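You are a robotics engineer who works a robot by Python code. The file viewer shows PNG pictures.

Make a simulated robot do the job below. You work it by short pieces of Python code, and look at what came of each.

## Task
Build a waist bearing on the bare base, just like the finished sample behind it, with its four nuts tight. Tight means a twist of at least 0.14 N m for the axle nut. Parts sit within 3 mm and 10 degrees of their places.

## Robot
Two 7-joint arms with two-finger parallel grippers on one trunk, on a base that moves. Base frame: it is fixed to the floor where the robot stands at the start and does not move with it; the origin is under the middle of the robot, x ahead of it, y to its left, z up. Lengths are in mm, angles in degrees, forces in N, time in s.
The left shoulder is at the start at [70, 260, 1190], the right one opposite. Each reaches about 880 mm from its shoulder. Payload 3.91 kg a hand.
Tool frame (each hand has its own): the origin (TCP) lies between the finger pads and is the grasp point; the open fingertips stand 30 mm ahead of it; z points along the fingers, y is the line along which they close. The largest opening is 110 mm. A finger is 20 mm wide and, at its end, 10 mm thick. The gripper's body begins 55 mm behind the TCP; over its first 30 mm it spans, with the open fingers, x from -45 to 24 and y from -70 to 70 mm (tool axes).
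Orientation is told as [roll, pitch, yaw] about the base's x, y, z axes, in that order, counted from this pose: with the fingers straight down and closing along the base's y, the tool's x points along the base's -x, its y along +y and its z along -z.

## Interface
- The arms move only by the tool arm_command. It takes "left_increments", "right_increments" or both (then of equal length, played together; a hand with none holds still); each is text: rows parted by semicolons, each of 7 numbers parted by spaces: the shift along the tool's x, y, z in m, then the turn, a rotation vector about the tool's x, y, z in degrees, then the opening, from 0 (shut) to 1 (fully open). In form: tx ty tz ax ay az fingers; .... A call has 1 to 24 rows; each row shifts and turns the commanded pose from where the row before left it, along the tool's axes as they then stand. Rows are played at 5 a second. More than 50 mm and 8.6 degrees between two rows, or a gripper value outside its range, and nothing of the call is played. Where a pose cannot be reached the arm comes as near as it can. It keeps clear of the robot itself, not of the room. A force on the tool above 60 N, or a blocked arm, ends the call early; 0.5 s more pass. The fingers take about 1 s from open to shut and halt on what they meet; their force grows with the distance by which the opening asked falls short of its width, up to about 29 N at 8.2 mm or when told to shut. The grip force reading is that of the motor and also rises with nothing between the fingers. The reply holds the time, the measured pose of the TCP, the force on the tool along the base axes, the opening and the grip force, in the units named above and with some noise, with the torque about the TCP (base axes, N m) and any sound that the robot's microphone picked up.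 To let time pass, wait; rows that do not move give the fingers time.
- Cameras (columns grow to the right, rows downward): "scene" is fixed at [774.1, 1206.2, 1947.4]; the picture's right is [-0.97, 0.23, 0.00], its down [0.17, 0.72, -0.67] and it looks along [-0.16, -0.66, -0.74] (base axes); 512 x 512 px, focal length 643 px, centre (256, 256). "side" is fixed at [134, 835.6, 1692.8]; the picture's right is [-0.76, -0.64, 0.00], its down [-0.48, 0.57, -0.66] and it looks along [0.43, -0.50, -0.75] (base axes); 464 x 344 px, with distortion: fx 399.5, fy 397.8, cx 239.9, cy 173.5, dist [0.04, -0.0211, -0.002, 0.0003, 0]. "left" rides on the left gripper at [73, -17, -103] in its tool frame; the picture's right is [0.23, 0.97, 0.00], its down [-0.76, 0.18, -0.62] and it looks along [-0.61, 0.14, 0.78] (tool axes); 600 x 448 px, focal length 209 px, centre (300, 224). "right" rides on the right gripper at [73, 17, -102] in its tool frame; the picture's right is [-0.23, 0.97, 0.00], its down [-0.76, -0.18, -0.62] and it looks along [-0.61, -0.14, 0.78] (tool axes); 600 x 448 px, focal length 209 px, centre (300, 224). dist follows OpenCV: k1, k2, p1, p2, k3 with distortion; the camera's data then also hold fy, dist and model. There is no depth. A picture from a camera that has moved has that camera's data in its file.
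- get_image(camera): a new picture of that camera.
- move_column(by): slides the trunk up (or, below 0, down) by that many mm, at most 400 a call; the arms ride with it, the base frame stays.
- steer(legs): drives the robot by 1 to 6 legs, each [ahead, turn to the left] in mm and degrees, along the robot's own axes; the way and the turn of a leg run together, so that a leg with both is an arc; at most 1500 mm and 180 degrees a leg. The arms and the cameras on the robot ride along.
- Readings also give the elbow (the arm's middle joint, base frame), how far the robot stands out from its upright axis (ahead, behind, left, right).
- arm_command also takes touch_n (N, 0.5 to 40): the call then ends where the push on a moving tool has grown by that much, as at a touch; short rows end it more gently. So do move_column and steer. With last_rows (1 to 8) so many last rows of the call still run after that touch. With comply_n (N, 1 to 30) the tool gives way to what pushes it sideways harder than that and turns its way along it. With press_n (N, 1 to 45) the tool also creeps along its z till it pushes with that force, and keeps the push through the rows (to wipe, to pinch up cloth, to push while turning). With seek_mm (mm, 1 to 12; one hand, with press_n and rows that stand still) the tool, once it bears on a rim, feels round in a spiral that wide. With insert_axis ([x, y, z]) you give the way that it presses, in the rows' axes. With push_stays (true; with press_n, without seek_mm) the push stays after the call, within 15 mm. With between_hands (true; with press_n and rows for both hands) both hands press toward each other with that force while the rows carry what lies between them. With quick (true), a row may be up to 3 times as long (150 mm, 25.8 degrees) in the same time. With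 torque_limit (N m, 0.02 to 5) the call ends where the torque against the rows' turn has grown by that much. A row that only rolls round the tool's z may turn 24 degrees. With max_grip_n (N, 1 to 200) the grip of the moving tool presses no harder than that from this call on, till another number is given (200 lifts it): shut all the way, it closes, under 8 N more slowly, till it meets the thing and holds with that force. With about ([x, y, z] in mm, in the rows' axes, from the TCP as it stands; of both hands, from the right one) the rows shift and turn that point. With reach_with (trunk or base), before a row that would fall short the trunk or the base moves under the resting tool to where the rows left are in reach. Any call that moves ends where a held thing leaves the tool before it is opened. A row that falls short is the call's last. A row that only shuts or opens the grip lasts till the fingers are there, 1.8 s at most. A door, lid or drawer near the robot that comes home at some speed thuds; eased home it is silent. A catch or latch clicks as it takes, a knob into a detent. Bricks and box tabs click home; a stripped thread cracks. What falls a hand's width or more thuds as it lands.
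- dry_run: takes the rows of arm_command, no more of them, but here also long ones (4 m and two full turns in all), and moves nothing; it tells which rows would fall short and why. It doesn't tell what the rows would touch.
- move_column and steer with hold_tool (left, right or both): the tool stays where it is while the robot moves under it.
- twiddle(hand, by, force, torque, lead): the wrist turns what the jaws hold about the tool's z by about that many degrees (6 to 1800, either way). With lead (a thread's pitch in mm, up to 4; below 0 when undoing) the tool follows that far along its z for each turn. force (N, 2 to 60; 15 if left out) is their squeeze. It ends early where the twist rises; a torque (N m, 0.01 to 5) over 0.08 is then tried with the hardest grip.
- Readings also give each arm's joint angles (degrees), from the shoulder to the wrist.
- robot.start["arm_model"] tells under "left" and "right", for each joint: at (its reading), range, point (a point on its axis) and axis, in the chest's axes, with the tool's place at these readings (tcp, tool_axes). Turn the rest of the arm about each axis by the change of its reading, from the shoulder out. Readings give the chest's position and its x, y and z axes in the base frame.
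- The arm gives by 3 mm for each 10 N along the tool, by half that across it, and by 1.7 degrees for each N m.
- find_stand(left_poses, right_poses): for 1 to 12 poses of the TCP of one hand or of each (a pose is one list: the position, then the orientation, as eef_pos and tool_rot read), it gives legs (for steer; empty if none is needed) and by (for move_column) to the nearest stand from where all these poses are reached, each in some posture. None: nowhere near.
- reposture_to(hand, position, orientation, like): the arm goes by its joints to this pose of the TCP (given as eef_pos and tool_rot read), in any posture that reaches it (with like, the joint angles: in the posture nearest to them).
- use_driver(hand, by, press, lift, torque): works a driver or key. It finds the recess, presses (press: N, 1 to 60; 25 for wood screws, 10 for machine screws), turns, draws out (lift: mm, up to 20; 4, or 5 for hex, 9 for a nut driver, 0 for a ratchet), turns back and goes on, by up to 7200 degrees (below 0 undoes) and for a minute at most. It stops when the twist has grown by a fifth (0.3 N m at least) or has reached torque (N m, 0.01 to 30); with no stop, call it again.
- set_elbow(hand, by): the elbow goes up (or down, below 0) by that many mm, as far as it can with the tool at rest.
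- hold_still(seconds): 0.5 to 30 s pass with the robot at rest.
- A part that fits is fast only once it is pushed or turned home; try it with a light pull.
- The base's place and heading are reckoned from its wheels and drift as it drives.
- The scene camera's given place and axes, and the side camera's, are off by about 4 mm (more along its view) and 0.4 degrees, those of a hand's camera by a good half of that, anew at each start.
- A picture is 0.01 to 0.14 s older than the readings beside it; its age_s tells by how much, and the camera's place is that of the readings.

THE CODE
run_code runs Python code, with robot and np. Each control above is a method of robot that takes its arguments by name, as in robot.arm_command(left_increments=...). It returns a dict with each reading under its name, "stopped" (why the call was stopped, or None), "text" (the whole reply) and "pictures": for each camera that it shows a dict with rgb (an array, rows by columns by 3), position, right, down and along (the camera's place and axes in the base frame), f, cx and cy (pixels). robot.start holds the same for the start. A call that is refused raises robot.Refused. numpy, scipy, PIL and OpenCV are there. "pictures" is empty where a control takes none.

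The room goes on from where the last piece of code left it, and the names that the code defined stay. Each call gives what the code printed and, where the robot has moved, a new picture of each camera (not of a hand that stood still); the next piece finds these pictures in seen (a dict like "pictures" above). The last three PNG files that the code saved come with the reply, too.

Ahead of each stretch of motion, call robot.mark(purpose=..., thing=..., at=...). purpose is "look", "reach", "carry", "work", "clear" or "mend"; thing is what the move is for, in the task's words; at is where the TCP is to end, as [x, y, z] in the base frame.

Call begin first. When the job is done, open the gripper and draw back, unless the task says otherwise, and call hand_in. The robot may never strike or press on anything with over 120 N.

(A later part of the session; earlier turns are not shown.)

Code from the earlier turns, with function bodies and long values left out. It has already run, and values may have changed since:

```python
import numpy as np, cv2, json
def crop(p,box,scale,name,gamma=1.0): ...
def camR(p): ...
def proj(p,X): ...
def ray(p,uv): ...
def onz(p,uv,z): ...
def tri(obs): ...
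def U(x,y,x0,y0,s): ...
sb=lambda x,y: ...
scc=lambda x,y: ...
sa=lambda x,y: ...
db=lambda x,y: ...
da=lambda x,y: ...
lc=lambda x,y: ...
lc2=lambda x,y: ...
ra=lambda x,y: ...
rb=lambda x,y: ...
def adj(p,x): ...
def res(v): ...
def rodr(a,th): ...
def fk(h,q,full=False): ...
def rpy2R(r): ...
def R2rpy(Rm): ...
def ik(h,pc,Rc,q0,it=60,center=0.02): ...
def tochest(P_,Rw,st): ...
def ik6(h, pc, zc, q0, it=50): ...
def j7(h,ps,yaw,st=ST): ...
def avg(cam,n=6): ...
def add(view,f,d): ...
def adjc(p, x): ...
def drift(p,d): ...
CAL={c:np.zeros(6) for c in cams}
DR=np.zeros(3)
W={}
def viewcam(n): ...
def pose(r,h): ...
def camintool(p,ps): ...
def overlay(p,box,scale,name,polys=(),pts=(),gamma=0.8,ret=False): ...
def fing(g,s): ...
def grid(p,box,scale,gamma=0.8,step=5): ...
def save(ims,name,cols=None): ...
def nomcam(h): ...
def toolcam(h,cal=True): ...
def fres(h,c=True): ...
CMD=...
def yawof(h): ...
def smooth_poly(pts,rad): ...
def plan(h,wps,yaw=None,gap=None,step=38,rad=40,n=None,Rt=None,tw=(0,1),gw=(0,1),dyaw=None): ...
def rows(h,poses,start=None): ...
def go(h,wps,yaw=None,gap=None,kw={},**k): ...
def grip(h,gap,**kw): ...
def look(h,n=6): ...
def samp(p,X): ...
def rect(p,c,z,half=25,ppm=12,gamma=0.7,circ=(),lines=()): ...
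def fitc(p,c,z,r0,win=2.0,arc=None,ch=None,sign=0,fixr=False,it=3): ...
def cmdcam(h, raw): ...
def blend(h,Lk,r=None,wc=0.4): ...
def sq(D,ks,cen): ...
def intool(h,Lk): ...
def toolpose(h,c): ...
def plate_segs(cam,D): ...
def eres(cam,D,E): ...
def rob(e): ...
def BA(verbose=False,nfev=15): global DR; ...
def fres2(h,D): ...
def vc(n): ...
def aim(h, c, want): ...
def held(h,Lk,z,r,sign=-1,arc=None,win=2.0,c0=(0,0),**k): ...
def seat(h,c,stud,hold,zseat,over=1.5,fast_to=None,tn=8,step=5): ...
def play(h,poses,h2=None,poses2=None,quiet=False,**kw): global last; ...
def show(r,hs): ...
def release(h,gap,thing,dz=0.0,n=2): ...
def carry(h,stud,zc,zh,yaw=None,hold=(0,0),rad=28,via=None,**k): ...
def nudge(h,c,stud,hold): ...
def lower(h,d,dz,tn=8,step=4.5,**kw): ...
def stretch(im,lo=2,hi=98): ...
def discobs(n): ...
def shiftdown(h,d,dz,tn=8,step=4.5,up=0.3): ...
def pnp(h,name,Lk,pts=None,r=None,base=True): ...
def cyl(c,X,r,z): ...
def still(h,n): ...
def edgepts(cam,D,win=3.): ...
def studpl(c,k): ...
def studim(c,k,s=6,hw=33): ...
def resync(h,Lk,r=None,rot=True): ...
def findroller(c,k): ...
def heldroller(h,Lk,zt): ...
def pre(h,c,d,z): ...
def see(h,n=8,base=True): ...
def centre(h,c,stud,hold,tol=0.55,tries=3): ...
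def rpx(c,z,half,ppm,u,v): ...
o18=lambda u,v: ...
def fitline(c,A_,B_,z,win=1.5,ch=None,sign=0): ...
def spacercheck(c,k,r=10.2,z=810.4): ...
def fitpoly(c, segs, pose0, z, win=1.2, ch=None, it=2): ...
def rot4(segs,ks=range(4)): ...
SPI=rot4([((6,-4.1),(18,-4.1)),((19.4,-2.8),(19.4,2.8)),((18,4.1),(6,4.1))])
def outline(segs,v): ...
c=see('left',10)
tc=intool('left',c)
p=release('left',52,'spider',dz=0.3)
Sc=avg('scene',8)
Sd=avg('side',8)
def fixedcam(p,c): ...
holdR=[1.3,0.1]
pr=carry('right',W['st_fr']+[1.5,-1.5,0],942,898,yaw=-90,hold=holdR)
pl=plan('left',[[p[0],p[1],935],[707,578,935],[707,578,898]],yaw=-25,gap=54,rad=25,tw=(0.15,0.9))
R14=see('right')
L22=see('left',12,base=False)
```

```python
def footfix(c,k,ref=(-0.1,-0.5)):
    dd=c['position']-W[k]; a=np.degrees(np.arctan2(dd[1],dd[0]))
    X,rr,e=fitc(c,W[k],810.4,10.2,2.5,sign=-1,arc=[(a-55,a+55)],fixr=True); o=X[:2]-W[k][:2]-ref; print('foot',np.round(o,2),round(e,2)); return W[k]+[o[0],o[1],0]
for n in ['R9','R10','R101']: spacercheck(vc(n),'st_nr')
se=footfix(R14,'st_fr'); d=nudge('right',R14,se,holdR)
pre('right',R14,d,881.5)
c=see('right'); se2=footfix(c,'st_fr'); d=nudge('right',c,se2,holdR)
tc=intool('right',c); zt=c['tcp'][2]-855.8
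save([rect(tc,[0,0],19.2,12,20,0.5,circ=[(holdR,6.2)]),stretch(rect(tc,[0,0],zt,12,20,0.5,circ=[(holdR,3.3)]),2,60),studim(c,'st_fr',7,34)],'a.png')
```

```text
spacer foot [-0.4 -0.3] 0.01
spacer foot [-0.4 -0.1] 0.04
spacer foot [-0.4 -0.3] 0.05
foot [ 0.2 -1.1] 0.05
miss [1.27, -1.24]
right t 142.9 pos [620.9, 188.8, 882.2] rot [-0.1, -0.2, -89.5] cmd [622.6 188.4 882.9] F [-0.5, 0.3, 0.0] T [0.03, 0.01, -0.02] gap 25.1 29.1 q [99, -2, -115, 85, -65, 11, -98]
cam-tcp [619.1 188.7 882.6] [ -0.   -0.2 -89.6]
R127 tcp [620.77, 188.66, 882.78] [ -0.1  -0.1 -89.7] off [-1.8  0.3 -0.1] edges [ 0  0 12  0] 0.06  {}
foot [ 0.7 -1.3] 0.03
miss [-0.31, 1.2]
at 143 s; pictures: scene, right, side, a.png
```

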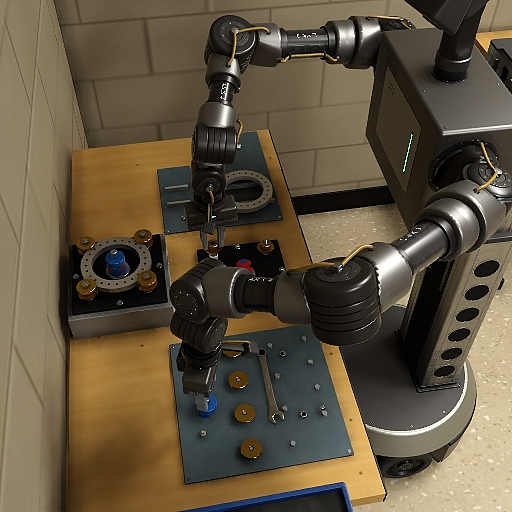

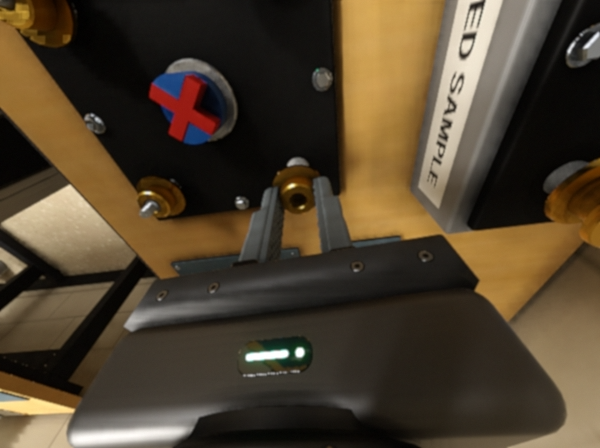

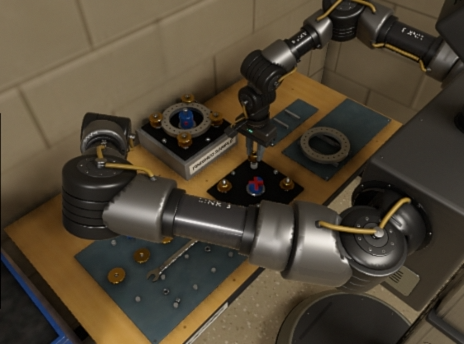

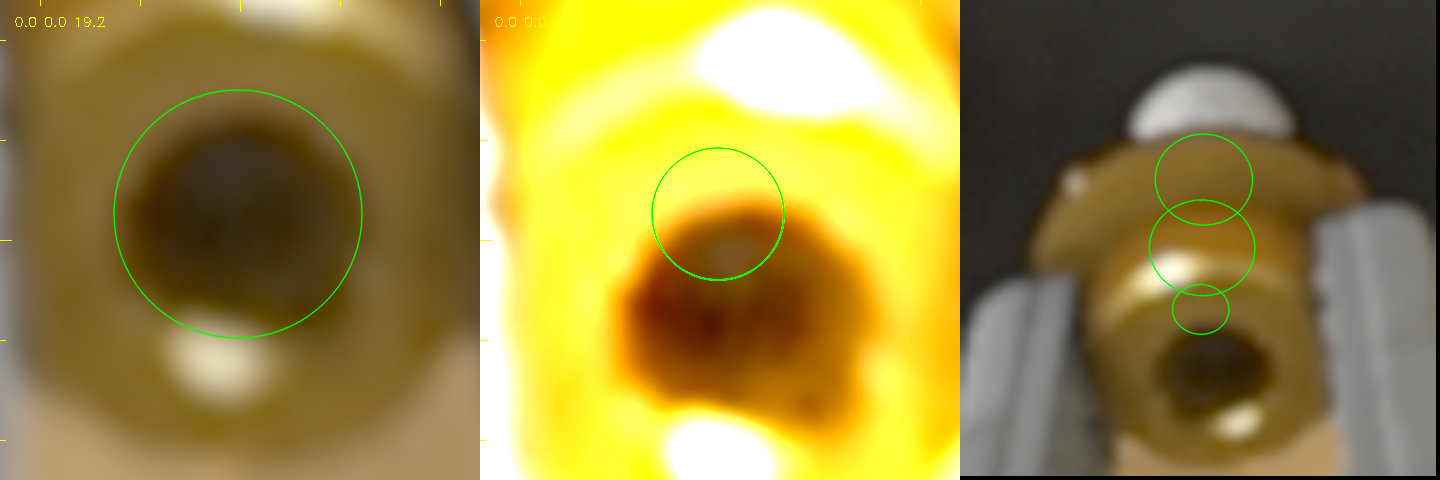

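```python
def slide(h,d,dz,tn=14,step=3.5):
    p,Rm,g=CMD[h]; t=p+d; n=int(np.ceil(dz/step))
    return play(h,[(t-[0,0,0.5],Rm,g)]+[(t-[0,0,z],Rm,g) for z in np.linspace(0,dz,n+1)[1:]],touch_n=tn)
slide('right',np.array([-0.3,0.8,0]),c['tcp'][2]-861+0.5)
c=see('right'); print(c['Rt'].T@(W['st_fr']-c['tcp'])); save(heldroller('right',c,19.5),'b.png',3)
```

```text
right t 144.9 pos [620.7, 188.1, 860.6] rot [0.0, -0.2, -89.4] cmd [622.3 189.2 860.6] F [-0.1, 0.9, 2.0] T [0.06, -0.01, 0.0] gap 25.1 28.7 q [97, -2, -117, 84, -64, 10, -99]
cam-tcp [620.1 189.6 860.8] [  0.1  -0.2 -89.4]
R128 tcp [620.35, 189.92, 860.78] [ -0.   -0.1 -89.7] off [-1.9  0.7  0.2] edges [ 0  0 10  3] 0.05  {}
[ 2.5 -0.4  5.8]
in hand [-1.15, -0.1, 19.5] 8.19 0.19
in hand [0.12, -0.09, 19.5] 13 0.08
in hand [-0.16, -0.66, 36.8] 20 0.1
at 145 s; pictures: scene, right, side, b.png
```

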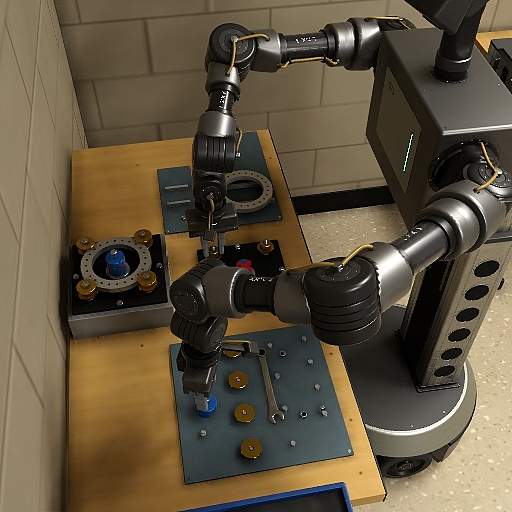

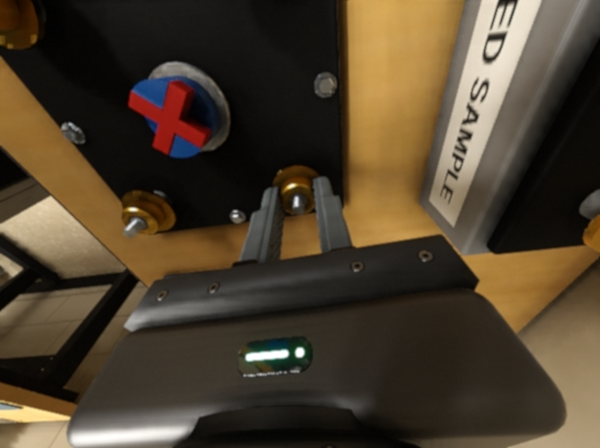

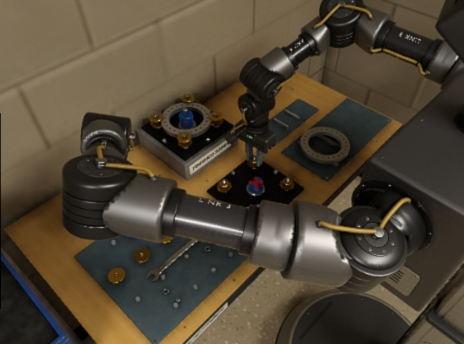

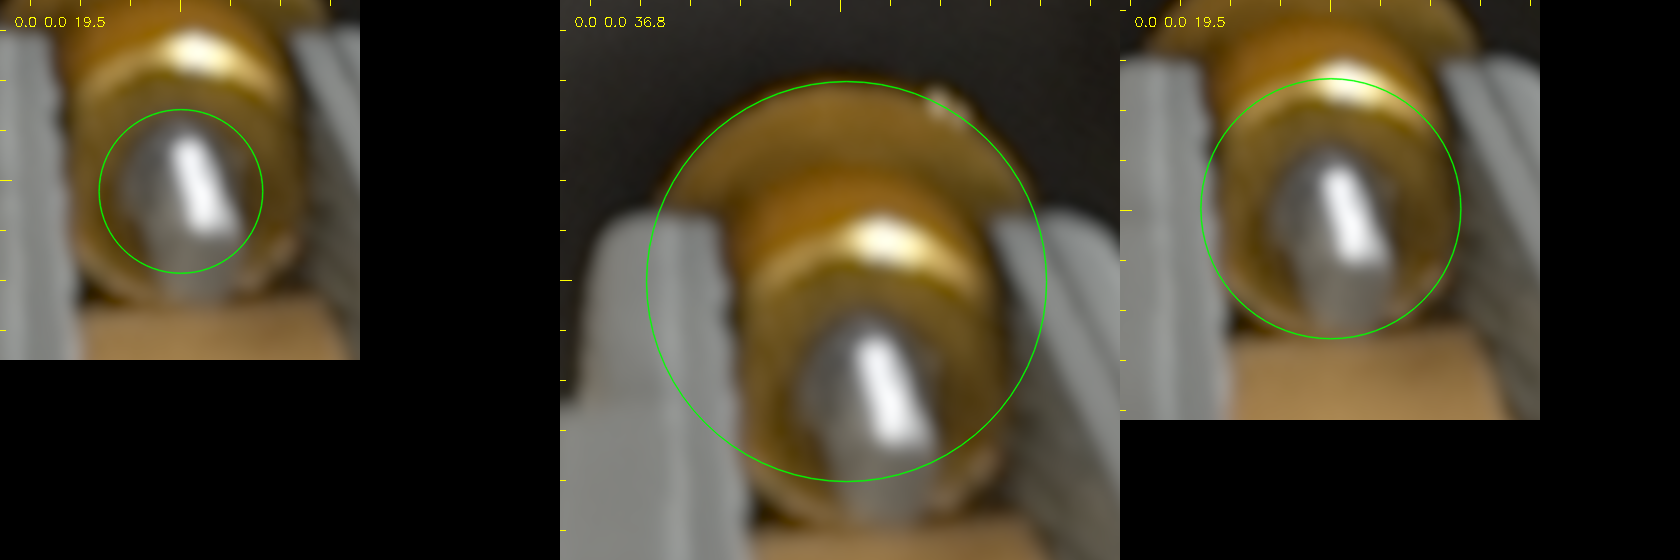

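```python
p=release('right',42,'roller',dz=0.3)
Xb,rr,e=fitc(L22,[709.5,575.8],834,20,2,ch=[1,0,-1.],arc=[(-120,60)]); print(Xb,rr,e)
Xb,rr,e=fitc(L22,[709.5,575.8],835,20,2,ch=[1,0,-1.],arc=[(-120,60)],fixr=True); print(Xb,rr,e, fitc(L22,Xb,851,7,2,ch=[-1,0,1.]))
tl=aim('left',L22,[709.2,576.0,852.5])
robot.mark(purpose='reach',thing='coupling hub',at=tl.tolist())
pr=plan('right',[[p[0],p[1],925],[502,-10.5,920],[502,-10.5,882]],yaw=-90,gap=68,rad=28)
pl=plan('left',[tl+[0,0,22],tl],n=6); pl=pl+[(tl,pl[-1][1],0)]
play('left',pl,'right',pr)
G11=see('left',12,base=False); R15=see('right',base=False)
tc=intool('left',G11); zb=G11['tcp'][2]
save([rect(tc,[0,0],zb-z,30,10,0.55) for z in (807,834)],'a.png')
for r_ in (75.5,51.5): print(fitc(R15,W['ring'],831.5,r_,3,arc=[(-5,185)]))
save([rect(R15,W['ring'],831.5,90,5,0.6)],'b.png')
```

```text
[709.7 575.9 834. ] 19.7792956545322 0.09103752139779431
[708.9 576.2 835. ] 20 0.13454182988419644 (array([709. , 576.5, 851. ]), np.float64(7.442214336532304), np.float64(0.10121357591295499))
left t 149.2 pos [709.1, 575.9, 851.3] rot [0.1, -0.1, -24.7] cmd [708.1 576.4 853.2] F [0.0, -0.2, 0.9] T [-0.04, 0.05, 0.03] gap 38.7 28.8 q [96, 38, -121, 80, -64, 9, 113]
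right t 149.2 pos [499.3, -11.9, 882.2] rot [0.1, -0.5, -89.5] cmd [502.  -10.5 882. ] F [-0.5, 0.1, -0.6] T [0.01, 0.07, -0.03] gap 68.2 0.0 q [101, 32, -118, 126, -67, -5, -95]
cam-tcp [710.  576.8 850.8] [  0.2  -0.2 -24.6]
L129 tcp [708.96, 576.39, 851.9] [  0.1  -0.1 -24.8] off [ 0.9 -0.  -1.3] edges [0 0 0 0] 0.00  {}
cam-tcp [499.6 -12.4 884.5] [  0.   -0.4 -89.5]
R130 tcp [500.46, -11.48, 882.82] [  0.   -0.3 -89.7] off [-1.5 -1.   0.8] edges [0 0 0 0] 0.00  {}
(array([500.7,  -9.5, 831.5]), np.float64(75.62711116943045), np.float64(0.04891158613136071))
(array([500.7,  -9.6, 831.5]), np.float64(51.841625795151295), np.float64(0.05415088927231437))
at 149 s; pictures: scene, right, left, side, a.png, b.png
```

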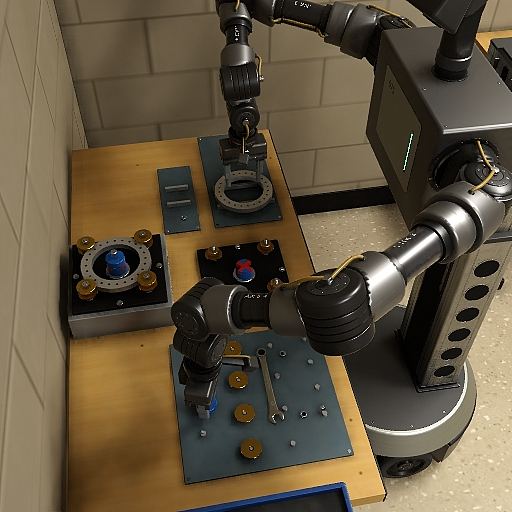

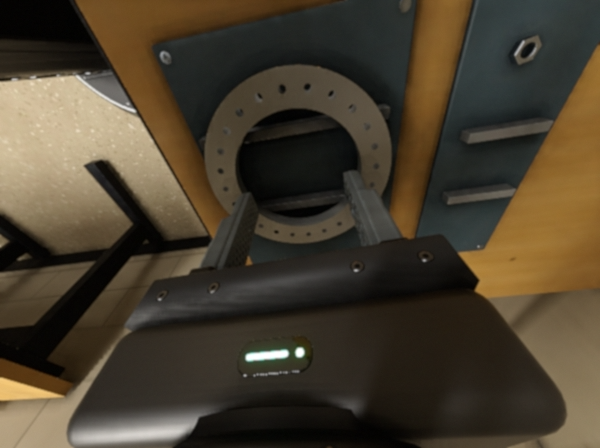

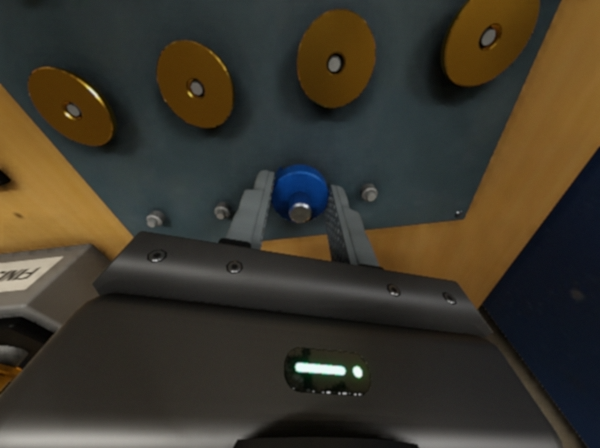

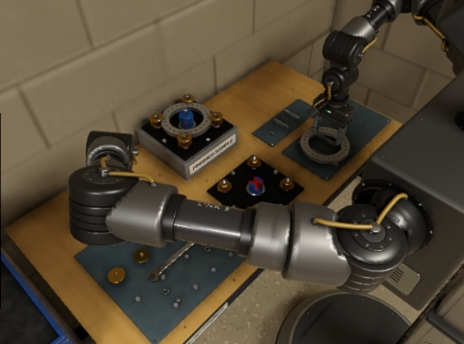

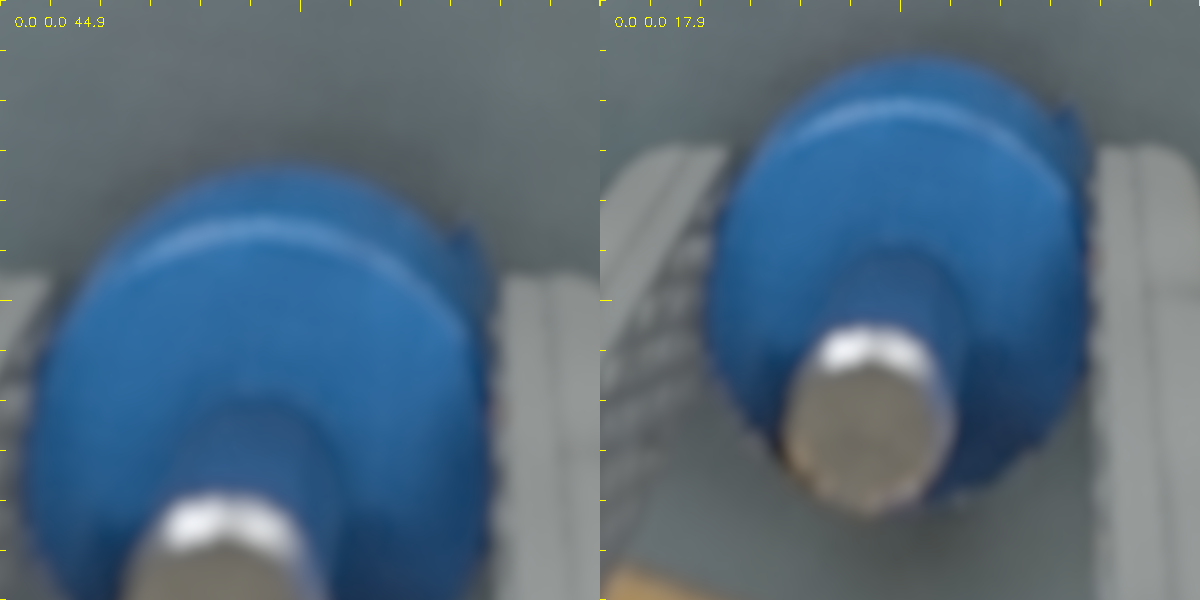

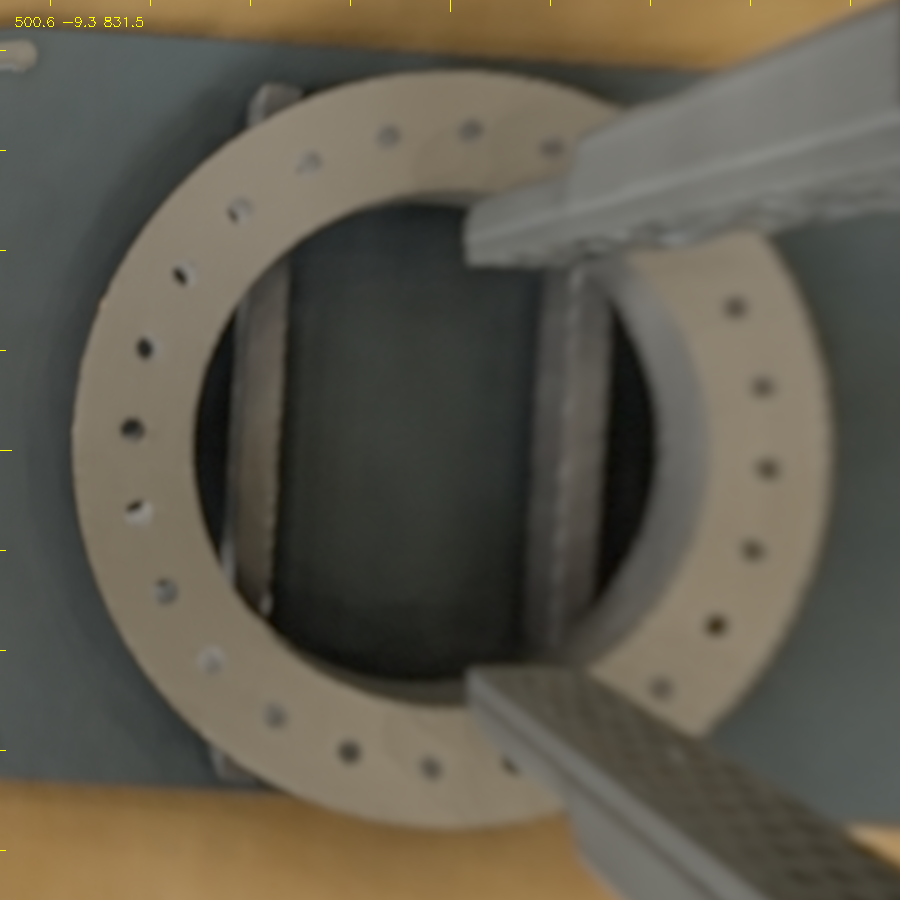

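```python
Sc_=np.mean([W[k] for k in ['S_nl','S_nr','S_fl','S_fr']],0); print(Sc_,W['S_shaft'],W['S_scr_n'],W['scr_n'])
dzS=Sc_[2]-855.8; print(dzS)
ims=[]
for n in ['L8','L14','L9']:
    c=vc(n); pl=[(cyl(c,Sc_,r,z+dzS),col) for r,z,col in [(20,843,(255,255,0)),(20,855.5,(0,255,0)),(7,872,(0,255,255))]]
    pl+=[(cyl(c,W['S_nl'],r,z+dzS),(255,0,255)) for r,z in [(20,847),(10,810),(3,855.8)]]
    ims.append(overlay(c,(465,230,600,420),4,None,pl,gamma=0.6,ret=True))
save(ims,'a.png')
c=viewcam('scene'); pl=[(cyl(c,Sc_,r,z+dzS),col) for r,z,col in [(20,843,(255,255,0)),(20,855.5,(0,255,0)),(7,872,(0,255,255)),(75,842,(255,0,255))]]
u=proj(c,[709.3,576,834])[0].astype(int)
pl2=[(cyl(c,[709.3,576],r,z),col) for r,z,col in [(20,806,(255,255,0)),(20,834,(0,255,0)),(7,850.5,(0,255,255))]]
save([overlay(c,(95,240,140,290),13,None,pl,ret=True),overlay(c,(u[0]-22,u[1]-22,u[0]+23,u[1]+28),13,None,pl2,ret=True)],'b.png')
```

```text
[839.7 242.4 925.1] [839.1 241.4 943.3] [750.6 247.2 882.8] [471.7 263.3 812.1]
69.27506540468812
at 149 s; pictures: a.png, b.png
```

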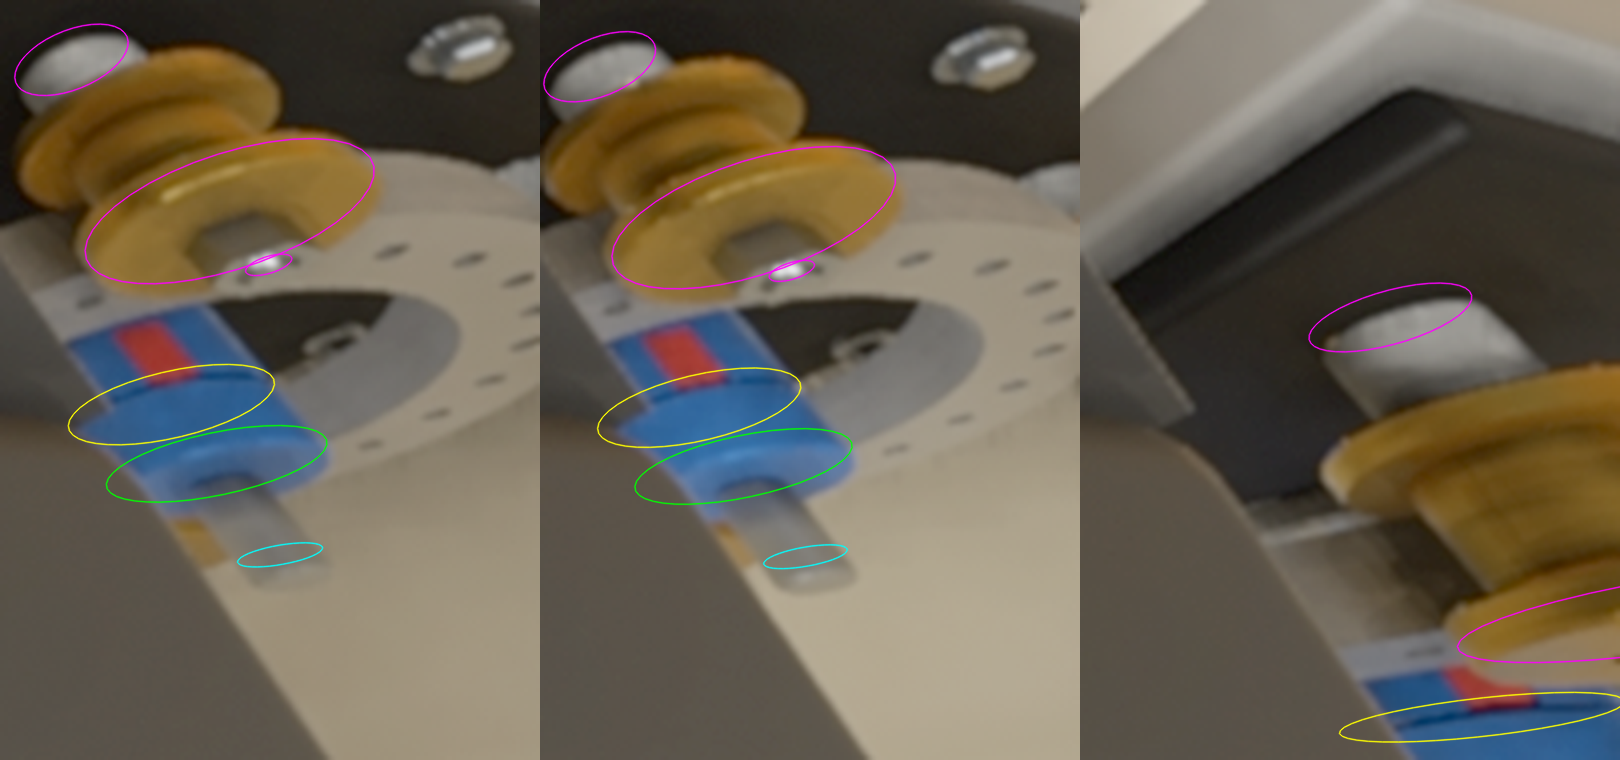

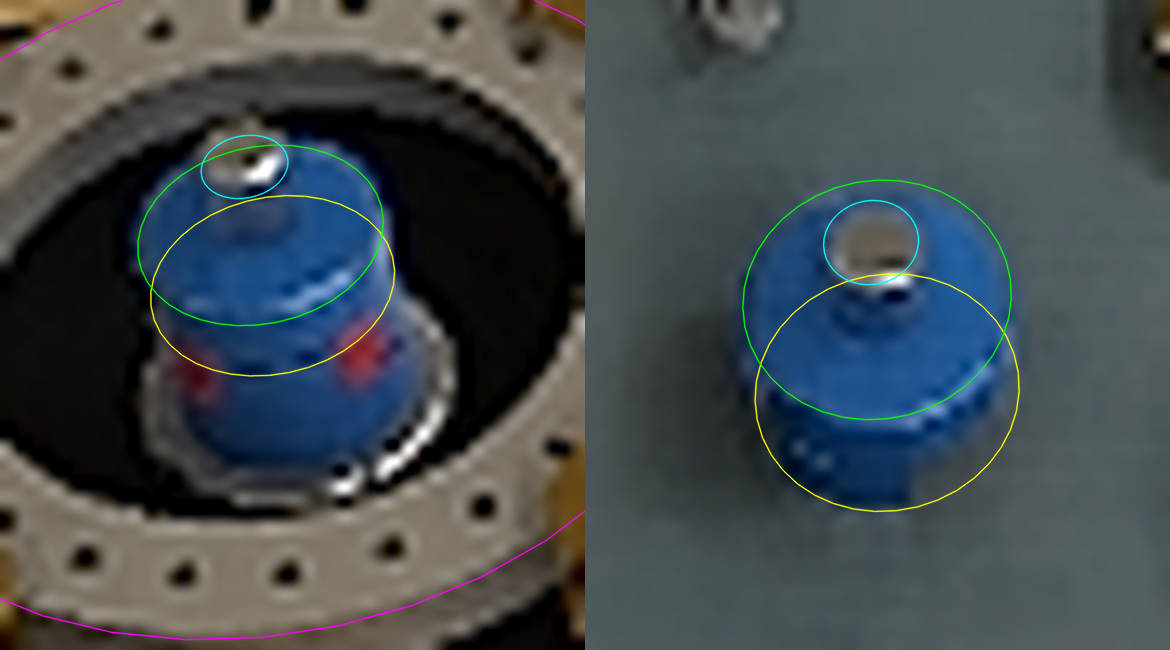

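```python
with np.printoptions(precision=2):
    for n in ['R125','R127','R128']:
        for z in (842,844): print(n,z,fitpoly(vc(n),SPI,[561,257.5,42.4],z,ch=[-1,0,0],win=1.6))
holdL=[-2.0,0.3]
robot.mark(purpose='carry',thing='coupling hub',at=[561,260,877])
play('left',carry('left',W['shaft']+[-2.5,0,0],945,900,yaw=-92.3,hold=holdL))
L23=see('left',12); tc=intool('left',L23)
d=nudge('left',L23,W['shaft'],holdL)
save([rect(tc,[0,0],z,30,10,0.55) for z in (45,21)],'a.png')
Sc=avg('scene',8); scn=fixedcam(Sc,'scene'); u=proj(scn,[561,258,860])[0].astype(int)
save([overlay(scn,(u[0]-25,u[1]-30,u[0]+25,u[1]+25),12,None,ret=True)],'b.png')
```

```text
R125 842 (array([560.63, 257.97,  41.87,   0.55]), np.float64(0.11499181612439002))
R125 844 (array([561.52, 258.08,  41.89,   0.45]), np.float64(0.10201427830278526))
R127 842 (array([560.71, 258.1 ,  42.29,   0.58]), np.float64(0.11864911012029751))
R127 844 (array([561.68, 258.12,  42.  ,   0.42]), np.float64(0.10533151209542041))
R128 842 (array([560.64, 257.85,  42.46,   0.52]), np.float64(0.12536004397708042))
R128 844 (array([561.78, 257.91,  42.12,   0.35]), np.float64(0.11027320631258128))
left t 152.4 pos [560.3, 258.2, 897.8] rot [0.0, 0.0, -92.0] cmd [558.4 260.  900. ] F [-0.1, -0.3, -1.2] T [0.01, -0.04, -0.02] gap 38.7 29.1 q [101, 5, -113, 106, -66, 5, 102]
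cam-tcp [559.5 259.3 897.1] [ -0.1  -0.  -92. ]
L131 tcp [560.19, 259.16, 897.61] [  0.    0.  -92.1] off [ 1.8 -0.8 -2.4] edges [19 15 21  4] 0.07  {}
miss [0.73, 0.8]
at 152 s; pictures: scene, left, side, a.png, b.png
```

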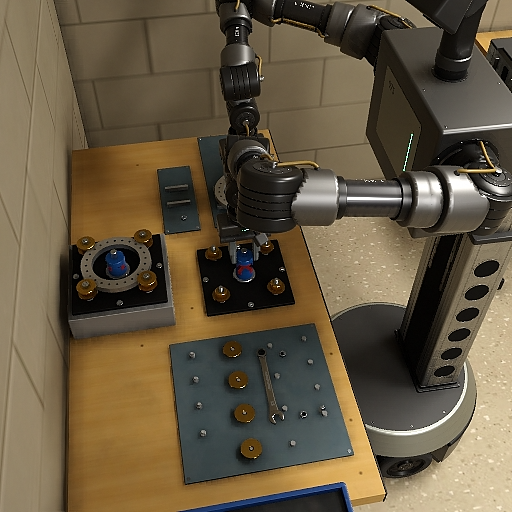

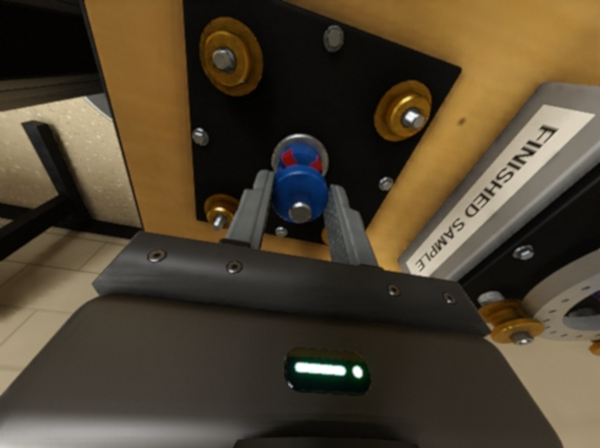

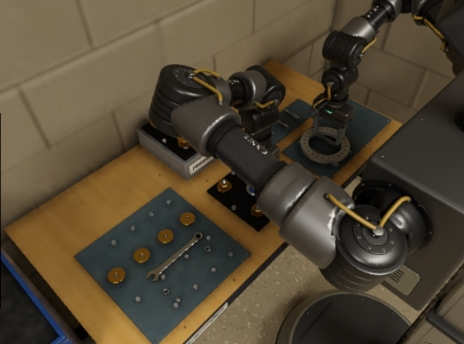

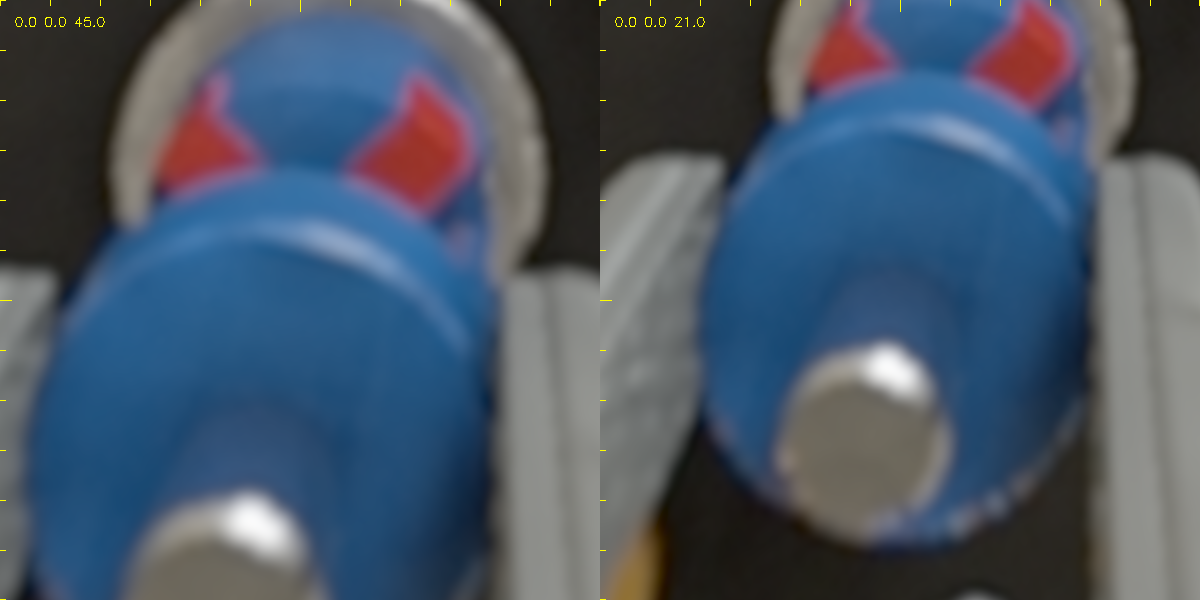

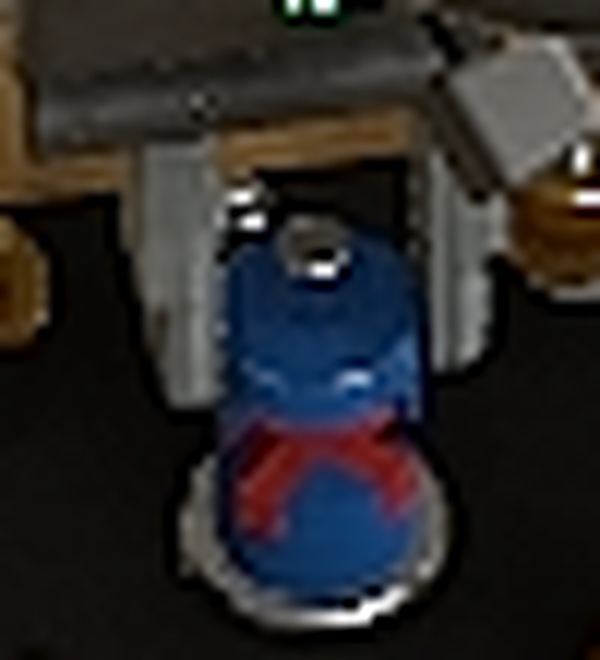

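```python
p,Rm,g=CMD['left']; t=p+d-[0,0,7.8]
play('left',[(p+d*0.7-[0,0,4],Rm,g),(t,Rm,g),(t,Rm,g)])
c,d=centre('left',see('left'),W['shaft'],holdL,tol=0.8,tries=2)
slide('left',d,c['tcp'][2]-876+1.5,tn=7,step=2.5)
c=see('left',10); print(c['Rt'].T@(W['shaft']-c['tcp'])); tc=intool('left',c)
save([rect(tc,[0,0],z,30,10,0.55) for z in (45,21)],'a.png')
```

```text
left t 153.2 pos [562.8, 258.4, 889.7] rot [-0.1, -0.1, -92.0] cmd [559.2 260.8 892.2] F [-0.1, -0.2, -1.5] T [0.01, 0.0, 0.03] gap 38.7 29.0 q [100, 5, -113, 105, -66, 5, 101]
cam-tcp [560.7 259.1 888.9] [ -0.1   0.  -92. ]
L132 tcp [561.53, 259.58, 889.69] [  0.   0. -92.] off [ 2.4 -1.2 -2.5] edges [17 15 21  4] 0.08  {}
miss [-0.61, 0.38]
left t 155.2 pos [561.3, 259.9, 875.4] rot [-0.1, 0.0, -92.0] cmd [558.5 261.1 877. ] F [-0.1, -0.1, 3.5] T [0.06, -0.03, -0.02] gap 38.7 29.1 q [99, 5, -114, 104, -66, 3, 101]
cam-tcp [560.6 259.4 875. ] [ -0.    0.1 -92. ]
L133 tcp [560.35, 260.25, 876.01] [ -0.    0.  -92.1] off [ 1.8 -0.9 -1. ] edges [16 14 21  0] 0.05  {}
[-2.3  0.9 44.5]
at 155 s; pictures: scene, left, side, a.png
```

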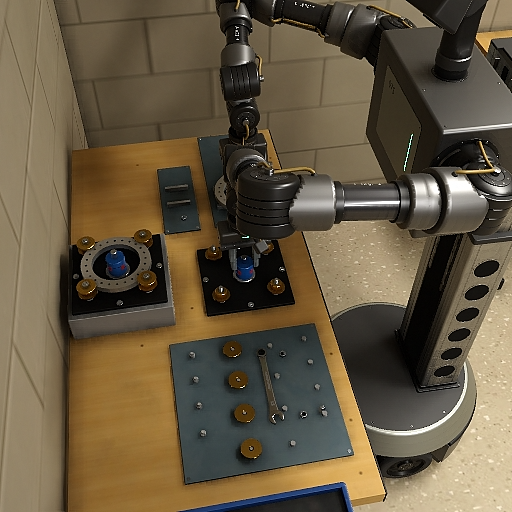

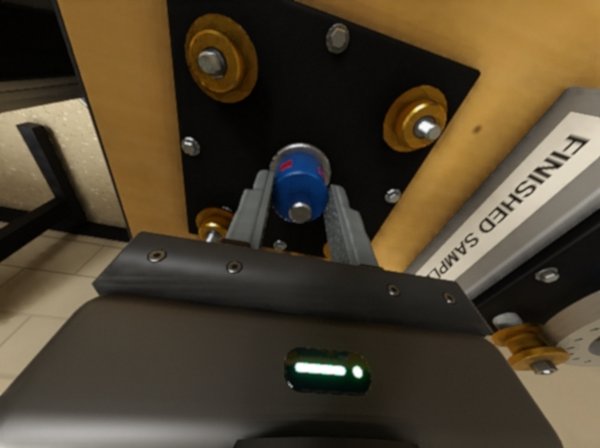

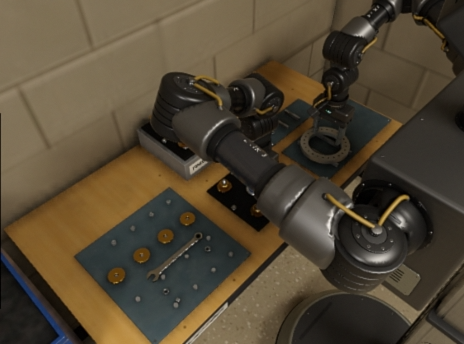

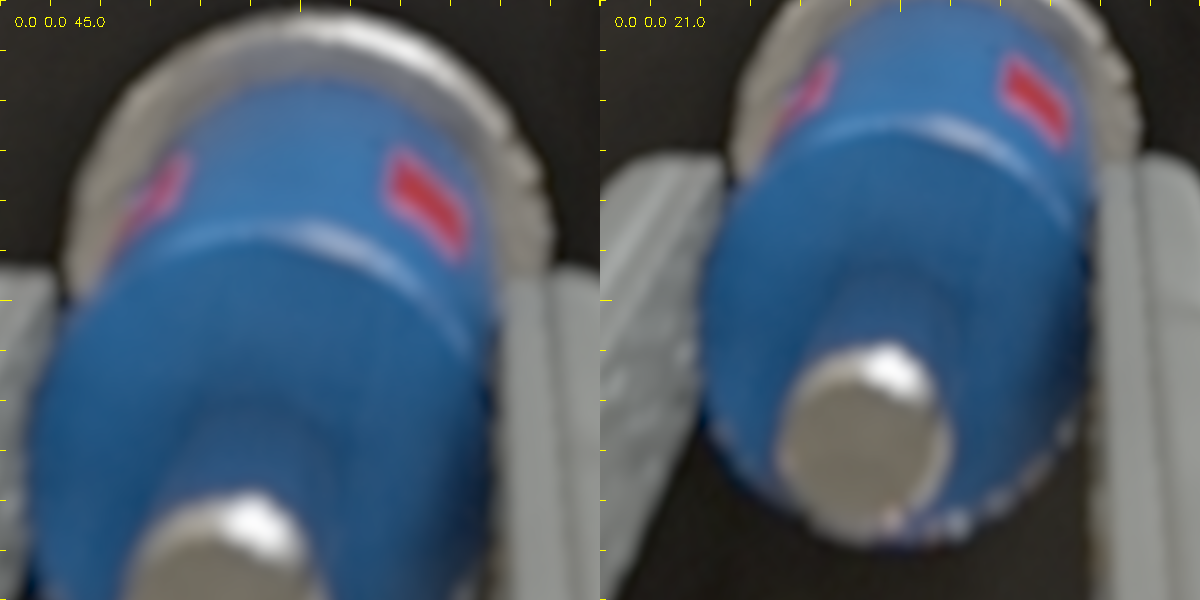

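```python
p=release('left',54,'coupling hub',dz=0.5)
tr=aim('right',R15,[500.7,-9.5,843])
robot.mark(purpose='reach',thing='ring',at=tr.tolist())
pl=plan('left',[[p[0],p[1],935],[635.5,533.5,925],[635.5,533.5,872]],yaw=-90,gap=54,rad=28)
pr=plan('right',[tr+[0,0,18],tr],gap=72,n=6)
play('left',pl,'right',pr)
grip('right',110)
G12=see('right',base=False); L24=see('left',base=False)
tc=intool('right',G12); zr=G12['tcp'][2]-831.5
for r_ in (75.5,51.8): print(fitc(tc,[0,0],zr,r_,3,arc=[(-65,65)]))
```

```text
left t 159.1 pos [635.8, 532.7, 871.1] rot [-0.2, 0.2, -90.1] cmd [635.5 533.5 872. ] F [1.1, -0.4, -0.1] T [0.01, -0.01, 0.02] gap 53.9 0.0 q [102, 41, -123, 103, -64, 3, 65]
right t 159.1 pos [501.2, -10.6, 840.7] rot [0.1, -0.5, -89.5] cmd [502.2  -8.5 842.2] F [0.6, -0.3, -0.5] T [0.02, 0.03, -0.02] gap 72.1 0.1 q [95, 31, -119, 122, -65, -10, -98]
right t 164.3 pos [501.5, -10.5, 840.4] rot [0.1, -0.5, -89.5] cmd [502.2  -8.5 842.2] F [-0.3, -0.1, 0.6] T [0.0, -0.02, 0.02] gap 85.1 0.0 q [95, 31, -119, 122, -65, -10, -98]
cam-tcp [500.8  -9.9 842.2] [  0.1  -0.4 -89.5]
R134 tcp [501.58, -9.51, 841.64] [  0.1  -0.3 -89.7] off [-0.7 -1.  -0.5] edges [0 0 0 0] 0.00  {}
cam-tcp [636.7 531.7 870.6] [ -0.1   0.2 -90.1]
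L135 tcp [636.02, 532.73, 871.36] [ -0.    0.1 -90. ] off [ 0.5 -0.8 -0.6] edges [0 0 0 0] 0.00  {}
(array([-0.9, -0.2, 10.1]), np.float64(75.84724193018917), np.float64(0.05292634530907492))
(array([-1.2, -0.2, 10.1]), np.float64(52.20952811597457), np.float64(0.05009141391370947))
at 168 s; pictures: scene, right, left, side
```

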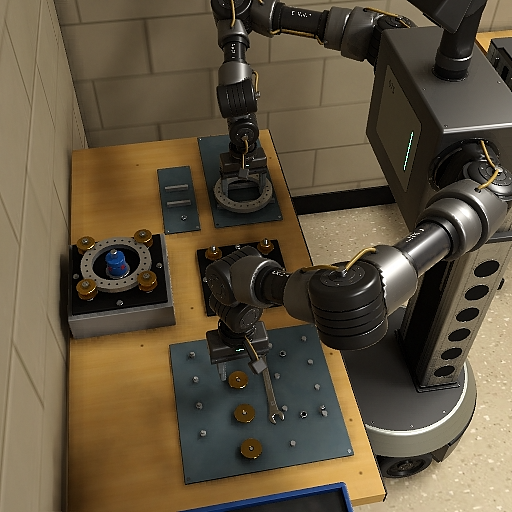

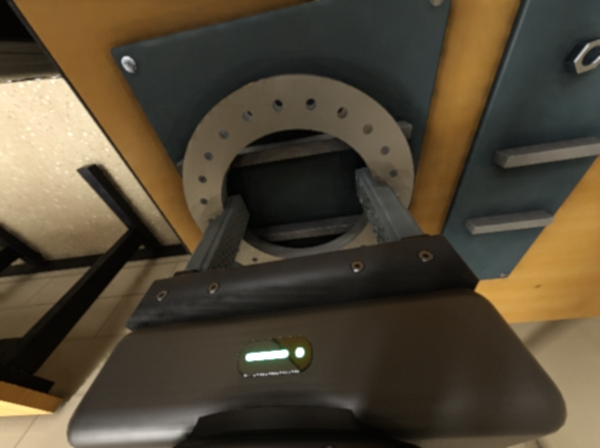

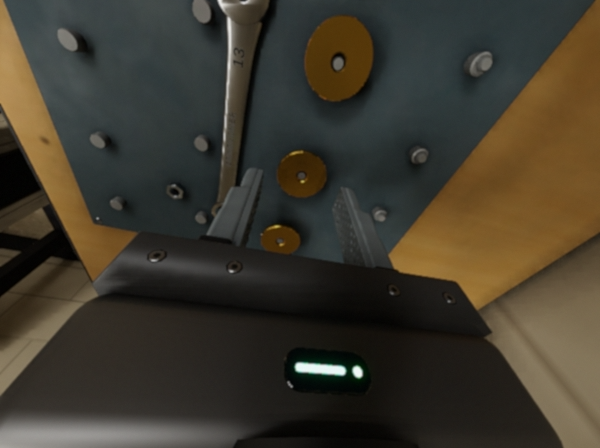

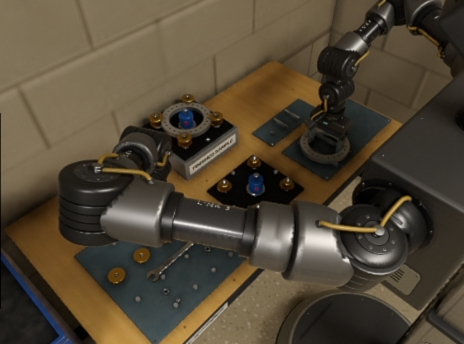

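```python
robot.mark(purpose='carry',thing='ring',at=[561,258,852])
p,Rm,g=CMD['right']
play('right',[(p+[0,0,z],Rm,110) for z in (2,6,11,15,15,15)])
G13=see('right',base=False); tc=intool('right',G13)
for r_ in (75.5,51.8): print(fitc(tc,[0,0],zr,r_,3,arc=[(-65,65)]))
```

```text
right t 170.0 pos [501.7, -9.6, 855.6] rot [0.1, -0.5, -89.5] cmd [502.2  -8.5 857.2] F [-1.1, -0.4, -3.1] T [-0.02, 0.0, 0.0] gap 85.1 0.1 q [97, 31, -118, 123, -66, -8, -96]
cam-tcp [501.2 -10.5 854.9] [  0.1  -0.4 -89.6]
R136 tcp [501.75, -9.43, 856.01] [  0.1  -0.3 -89.7] off [-0.5 -0.9 -1.2] edges [0 0 0 0] 0.00  {}
(array([-0.8, -0.2, 10.1]), np.float64(75.75430277768433), np.float64(0.05007376889740686))
(array([-1.1, -0.2, 10.1]), np.float64(52.17108009642577), np.float64(0.07588624037592431))
at 172 s; pictures: scene, right, side
```

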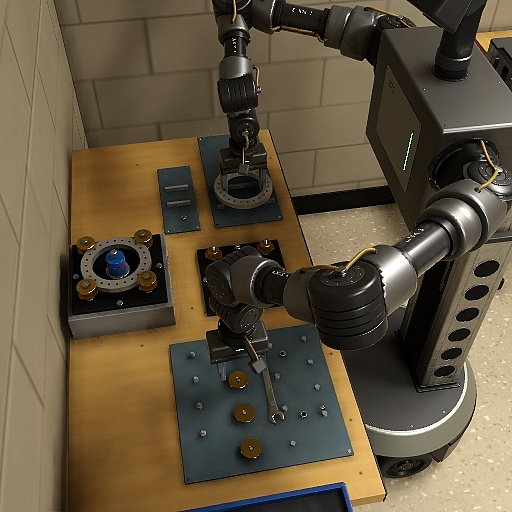

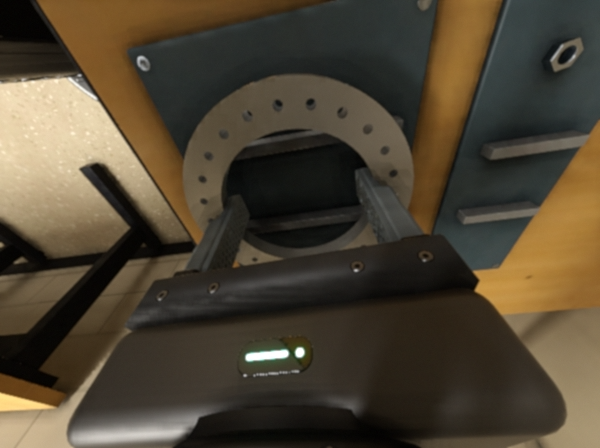

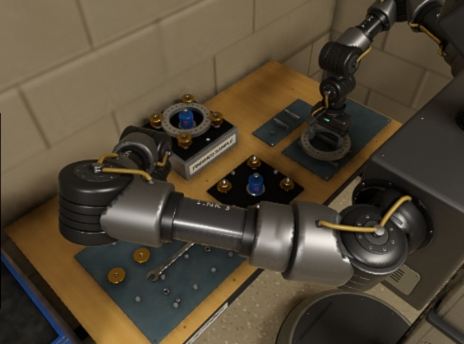

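```python
holdR=[-0.1,0.0]
p,Rm,g=CMD['right']; t=W['shaft']+[2.5,-1,0]
play('right',plan('right',[[p[0],p[1],925],[t[0],t[1],935],[t[0],t[1],873]],rad=30,step=26))
R16=see('right',10); d=nudge('right',R16,W['shaft'],holdR)
tc=intool('right',R16)
for r_ in (75,51.5): print(fitc(tc,[0,0],9,r_,3,arc=[(-35,35)]))
pl=[(cyl(R16,W[k],r,z),(0,255,0)) for k in ['st_fl','st_nl'] for r,z in [(13,842.5),(3,855.8),(20,828)]]+[(cyl(R16,W['shaft'],r,z),(255,0,255)) for r,z in [(20,855),(7.3,873.6)]]
overlay(R16,(110,0,490,250),3.2,'a.png',pl,gamma=0.6)
```

```text
right t 177.7 pos [562.0, 257.3, 868.7] rot [0.1, -0.1, -89.6] cmd [563.6 256.9 873. ] F [0.3, 0.6, -3.6] T [-0.02, -0.03, -0.04] gap 85.1 0.1 q [97, -10, -113, 90, -66, 7, -86]
cam-tcp [561.3 256.4 869.7] [  0.1  -0.1 -89.6]
R137 tcp [562.18, 256.82, 871.01] [  0.   -0.1 -89.6] off [-1.5 -0.1 -2. ] edges [ 0 16  8  0] 0.14  {}
miss [-1.03, 1.23]
(array([0.3, 0.2, 9. ]), np.float64(74.87203339436543), np.float64(0.10645272186238941))
(array([-0.3,  0. ,  9. ]), np.float64(51.51720295952552), np.float64(0.039415205014364574))
at 180 s; pictures: scene, right, side, a.png
```

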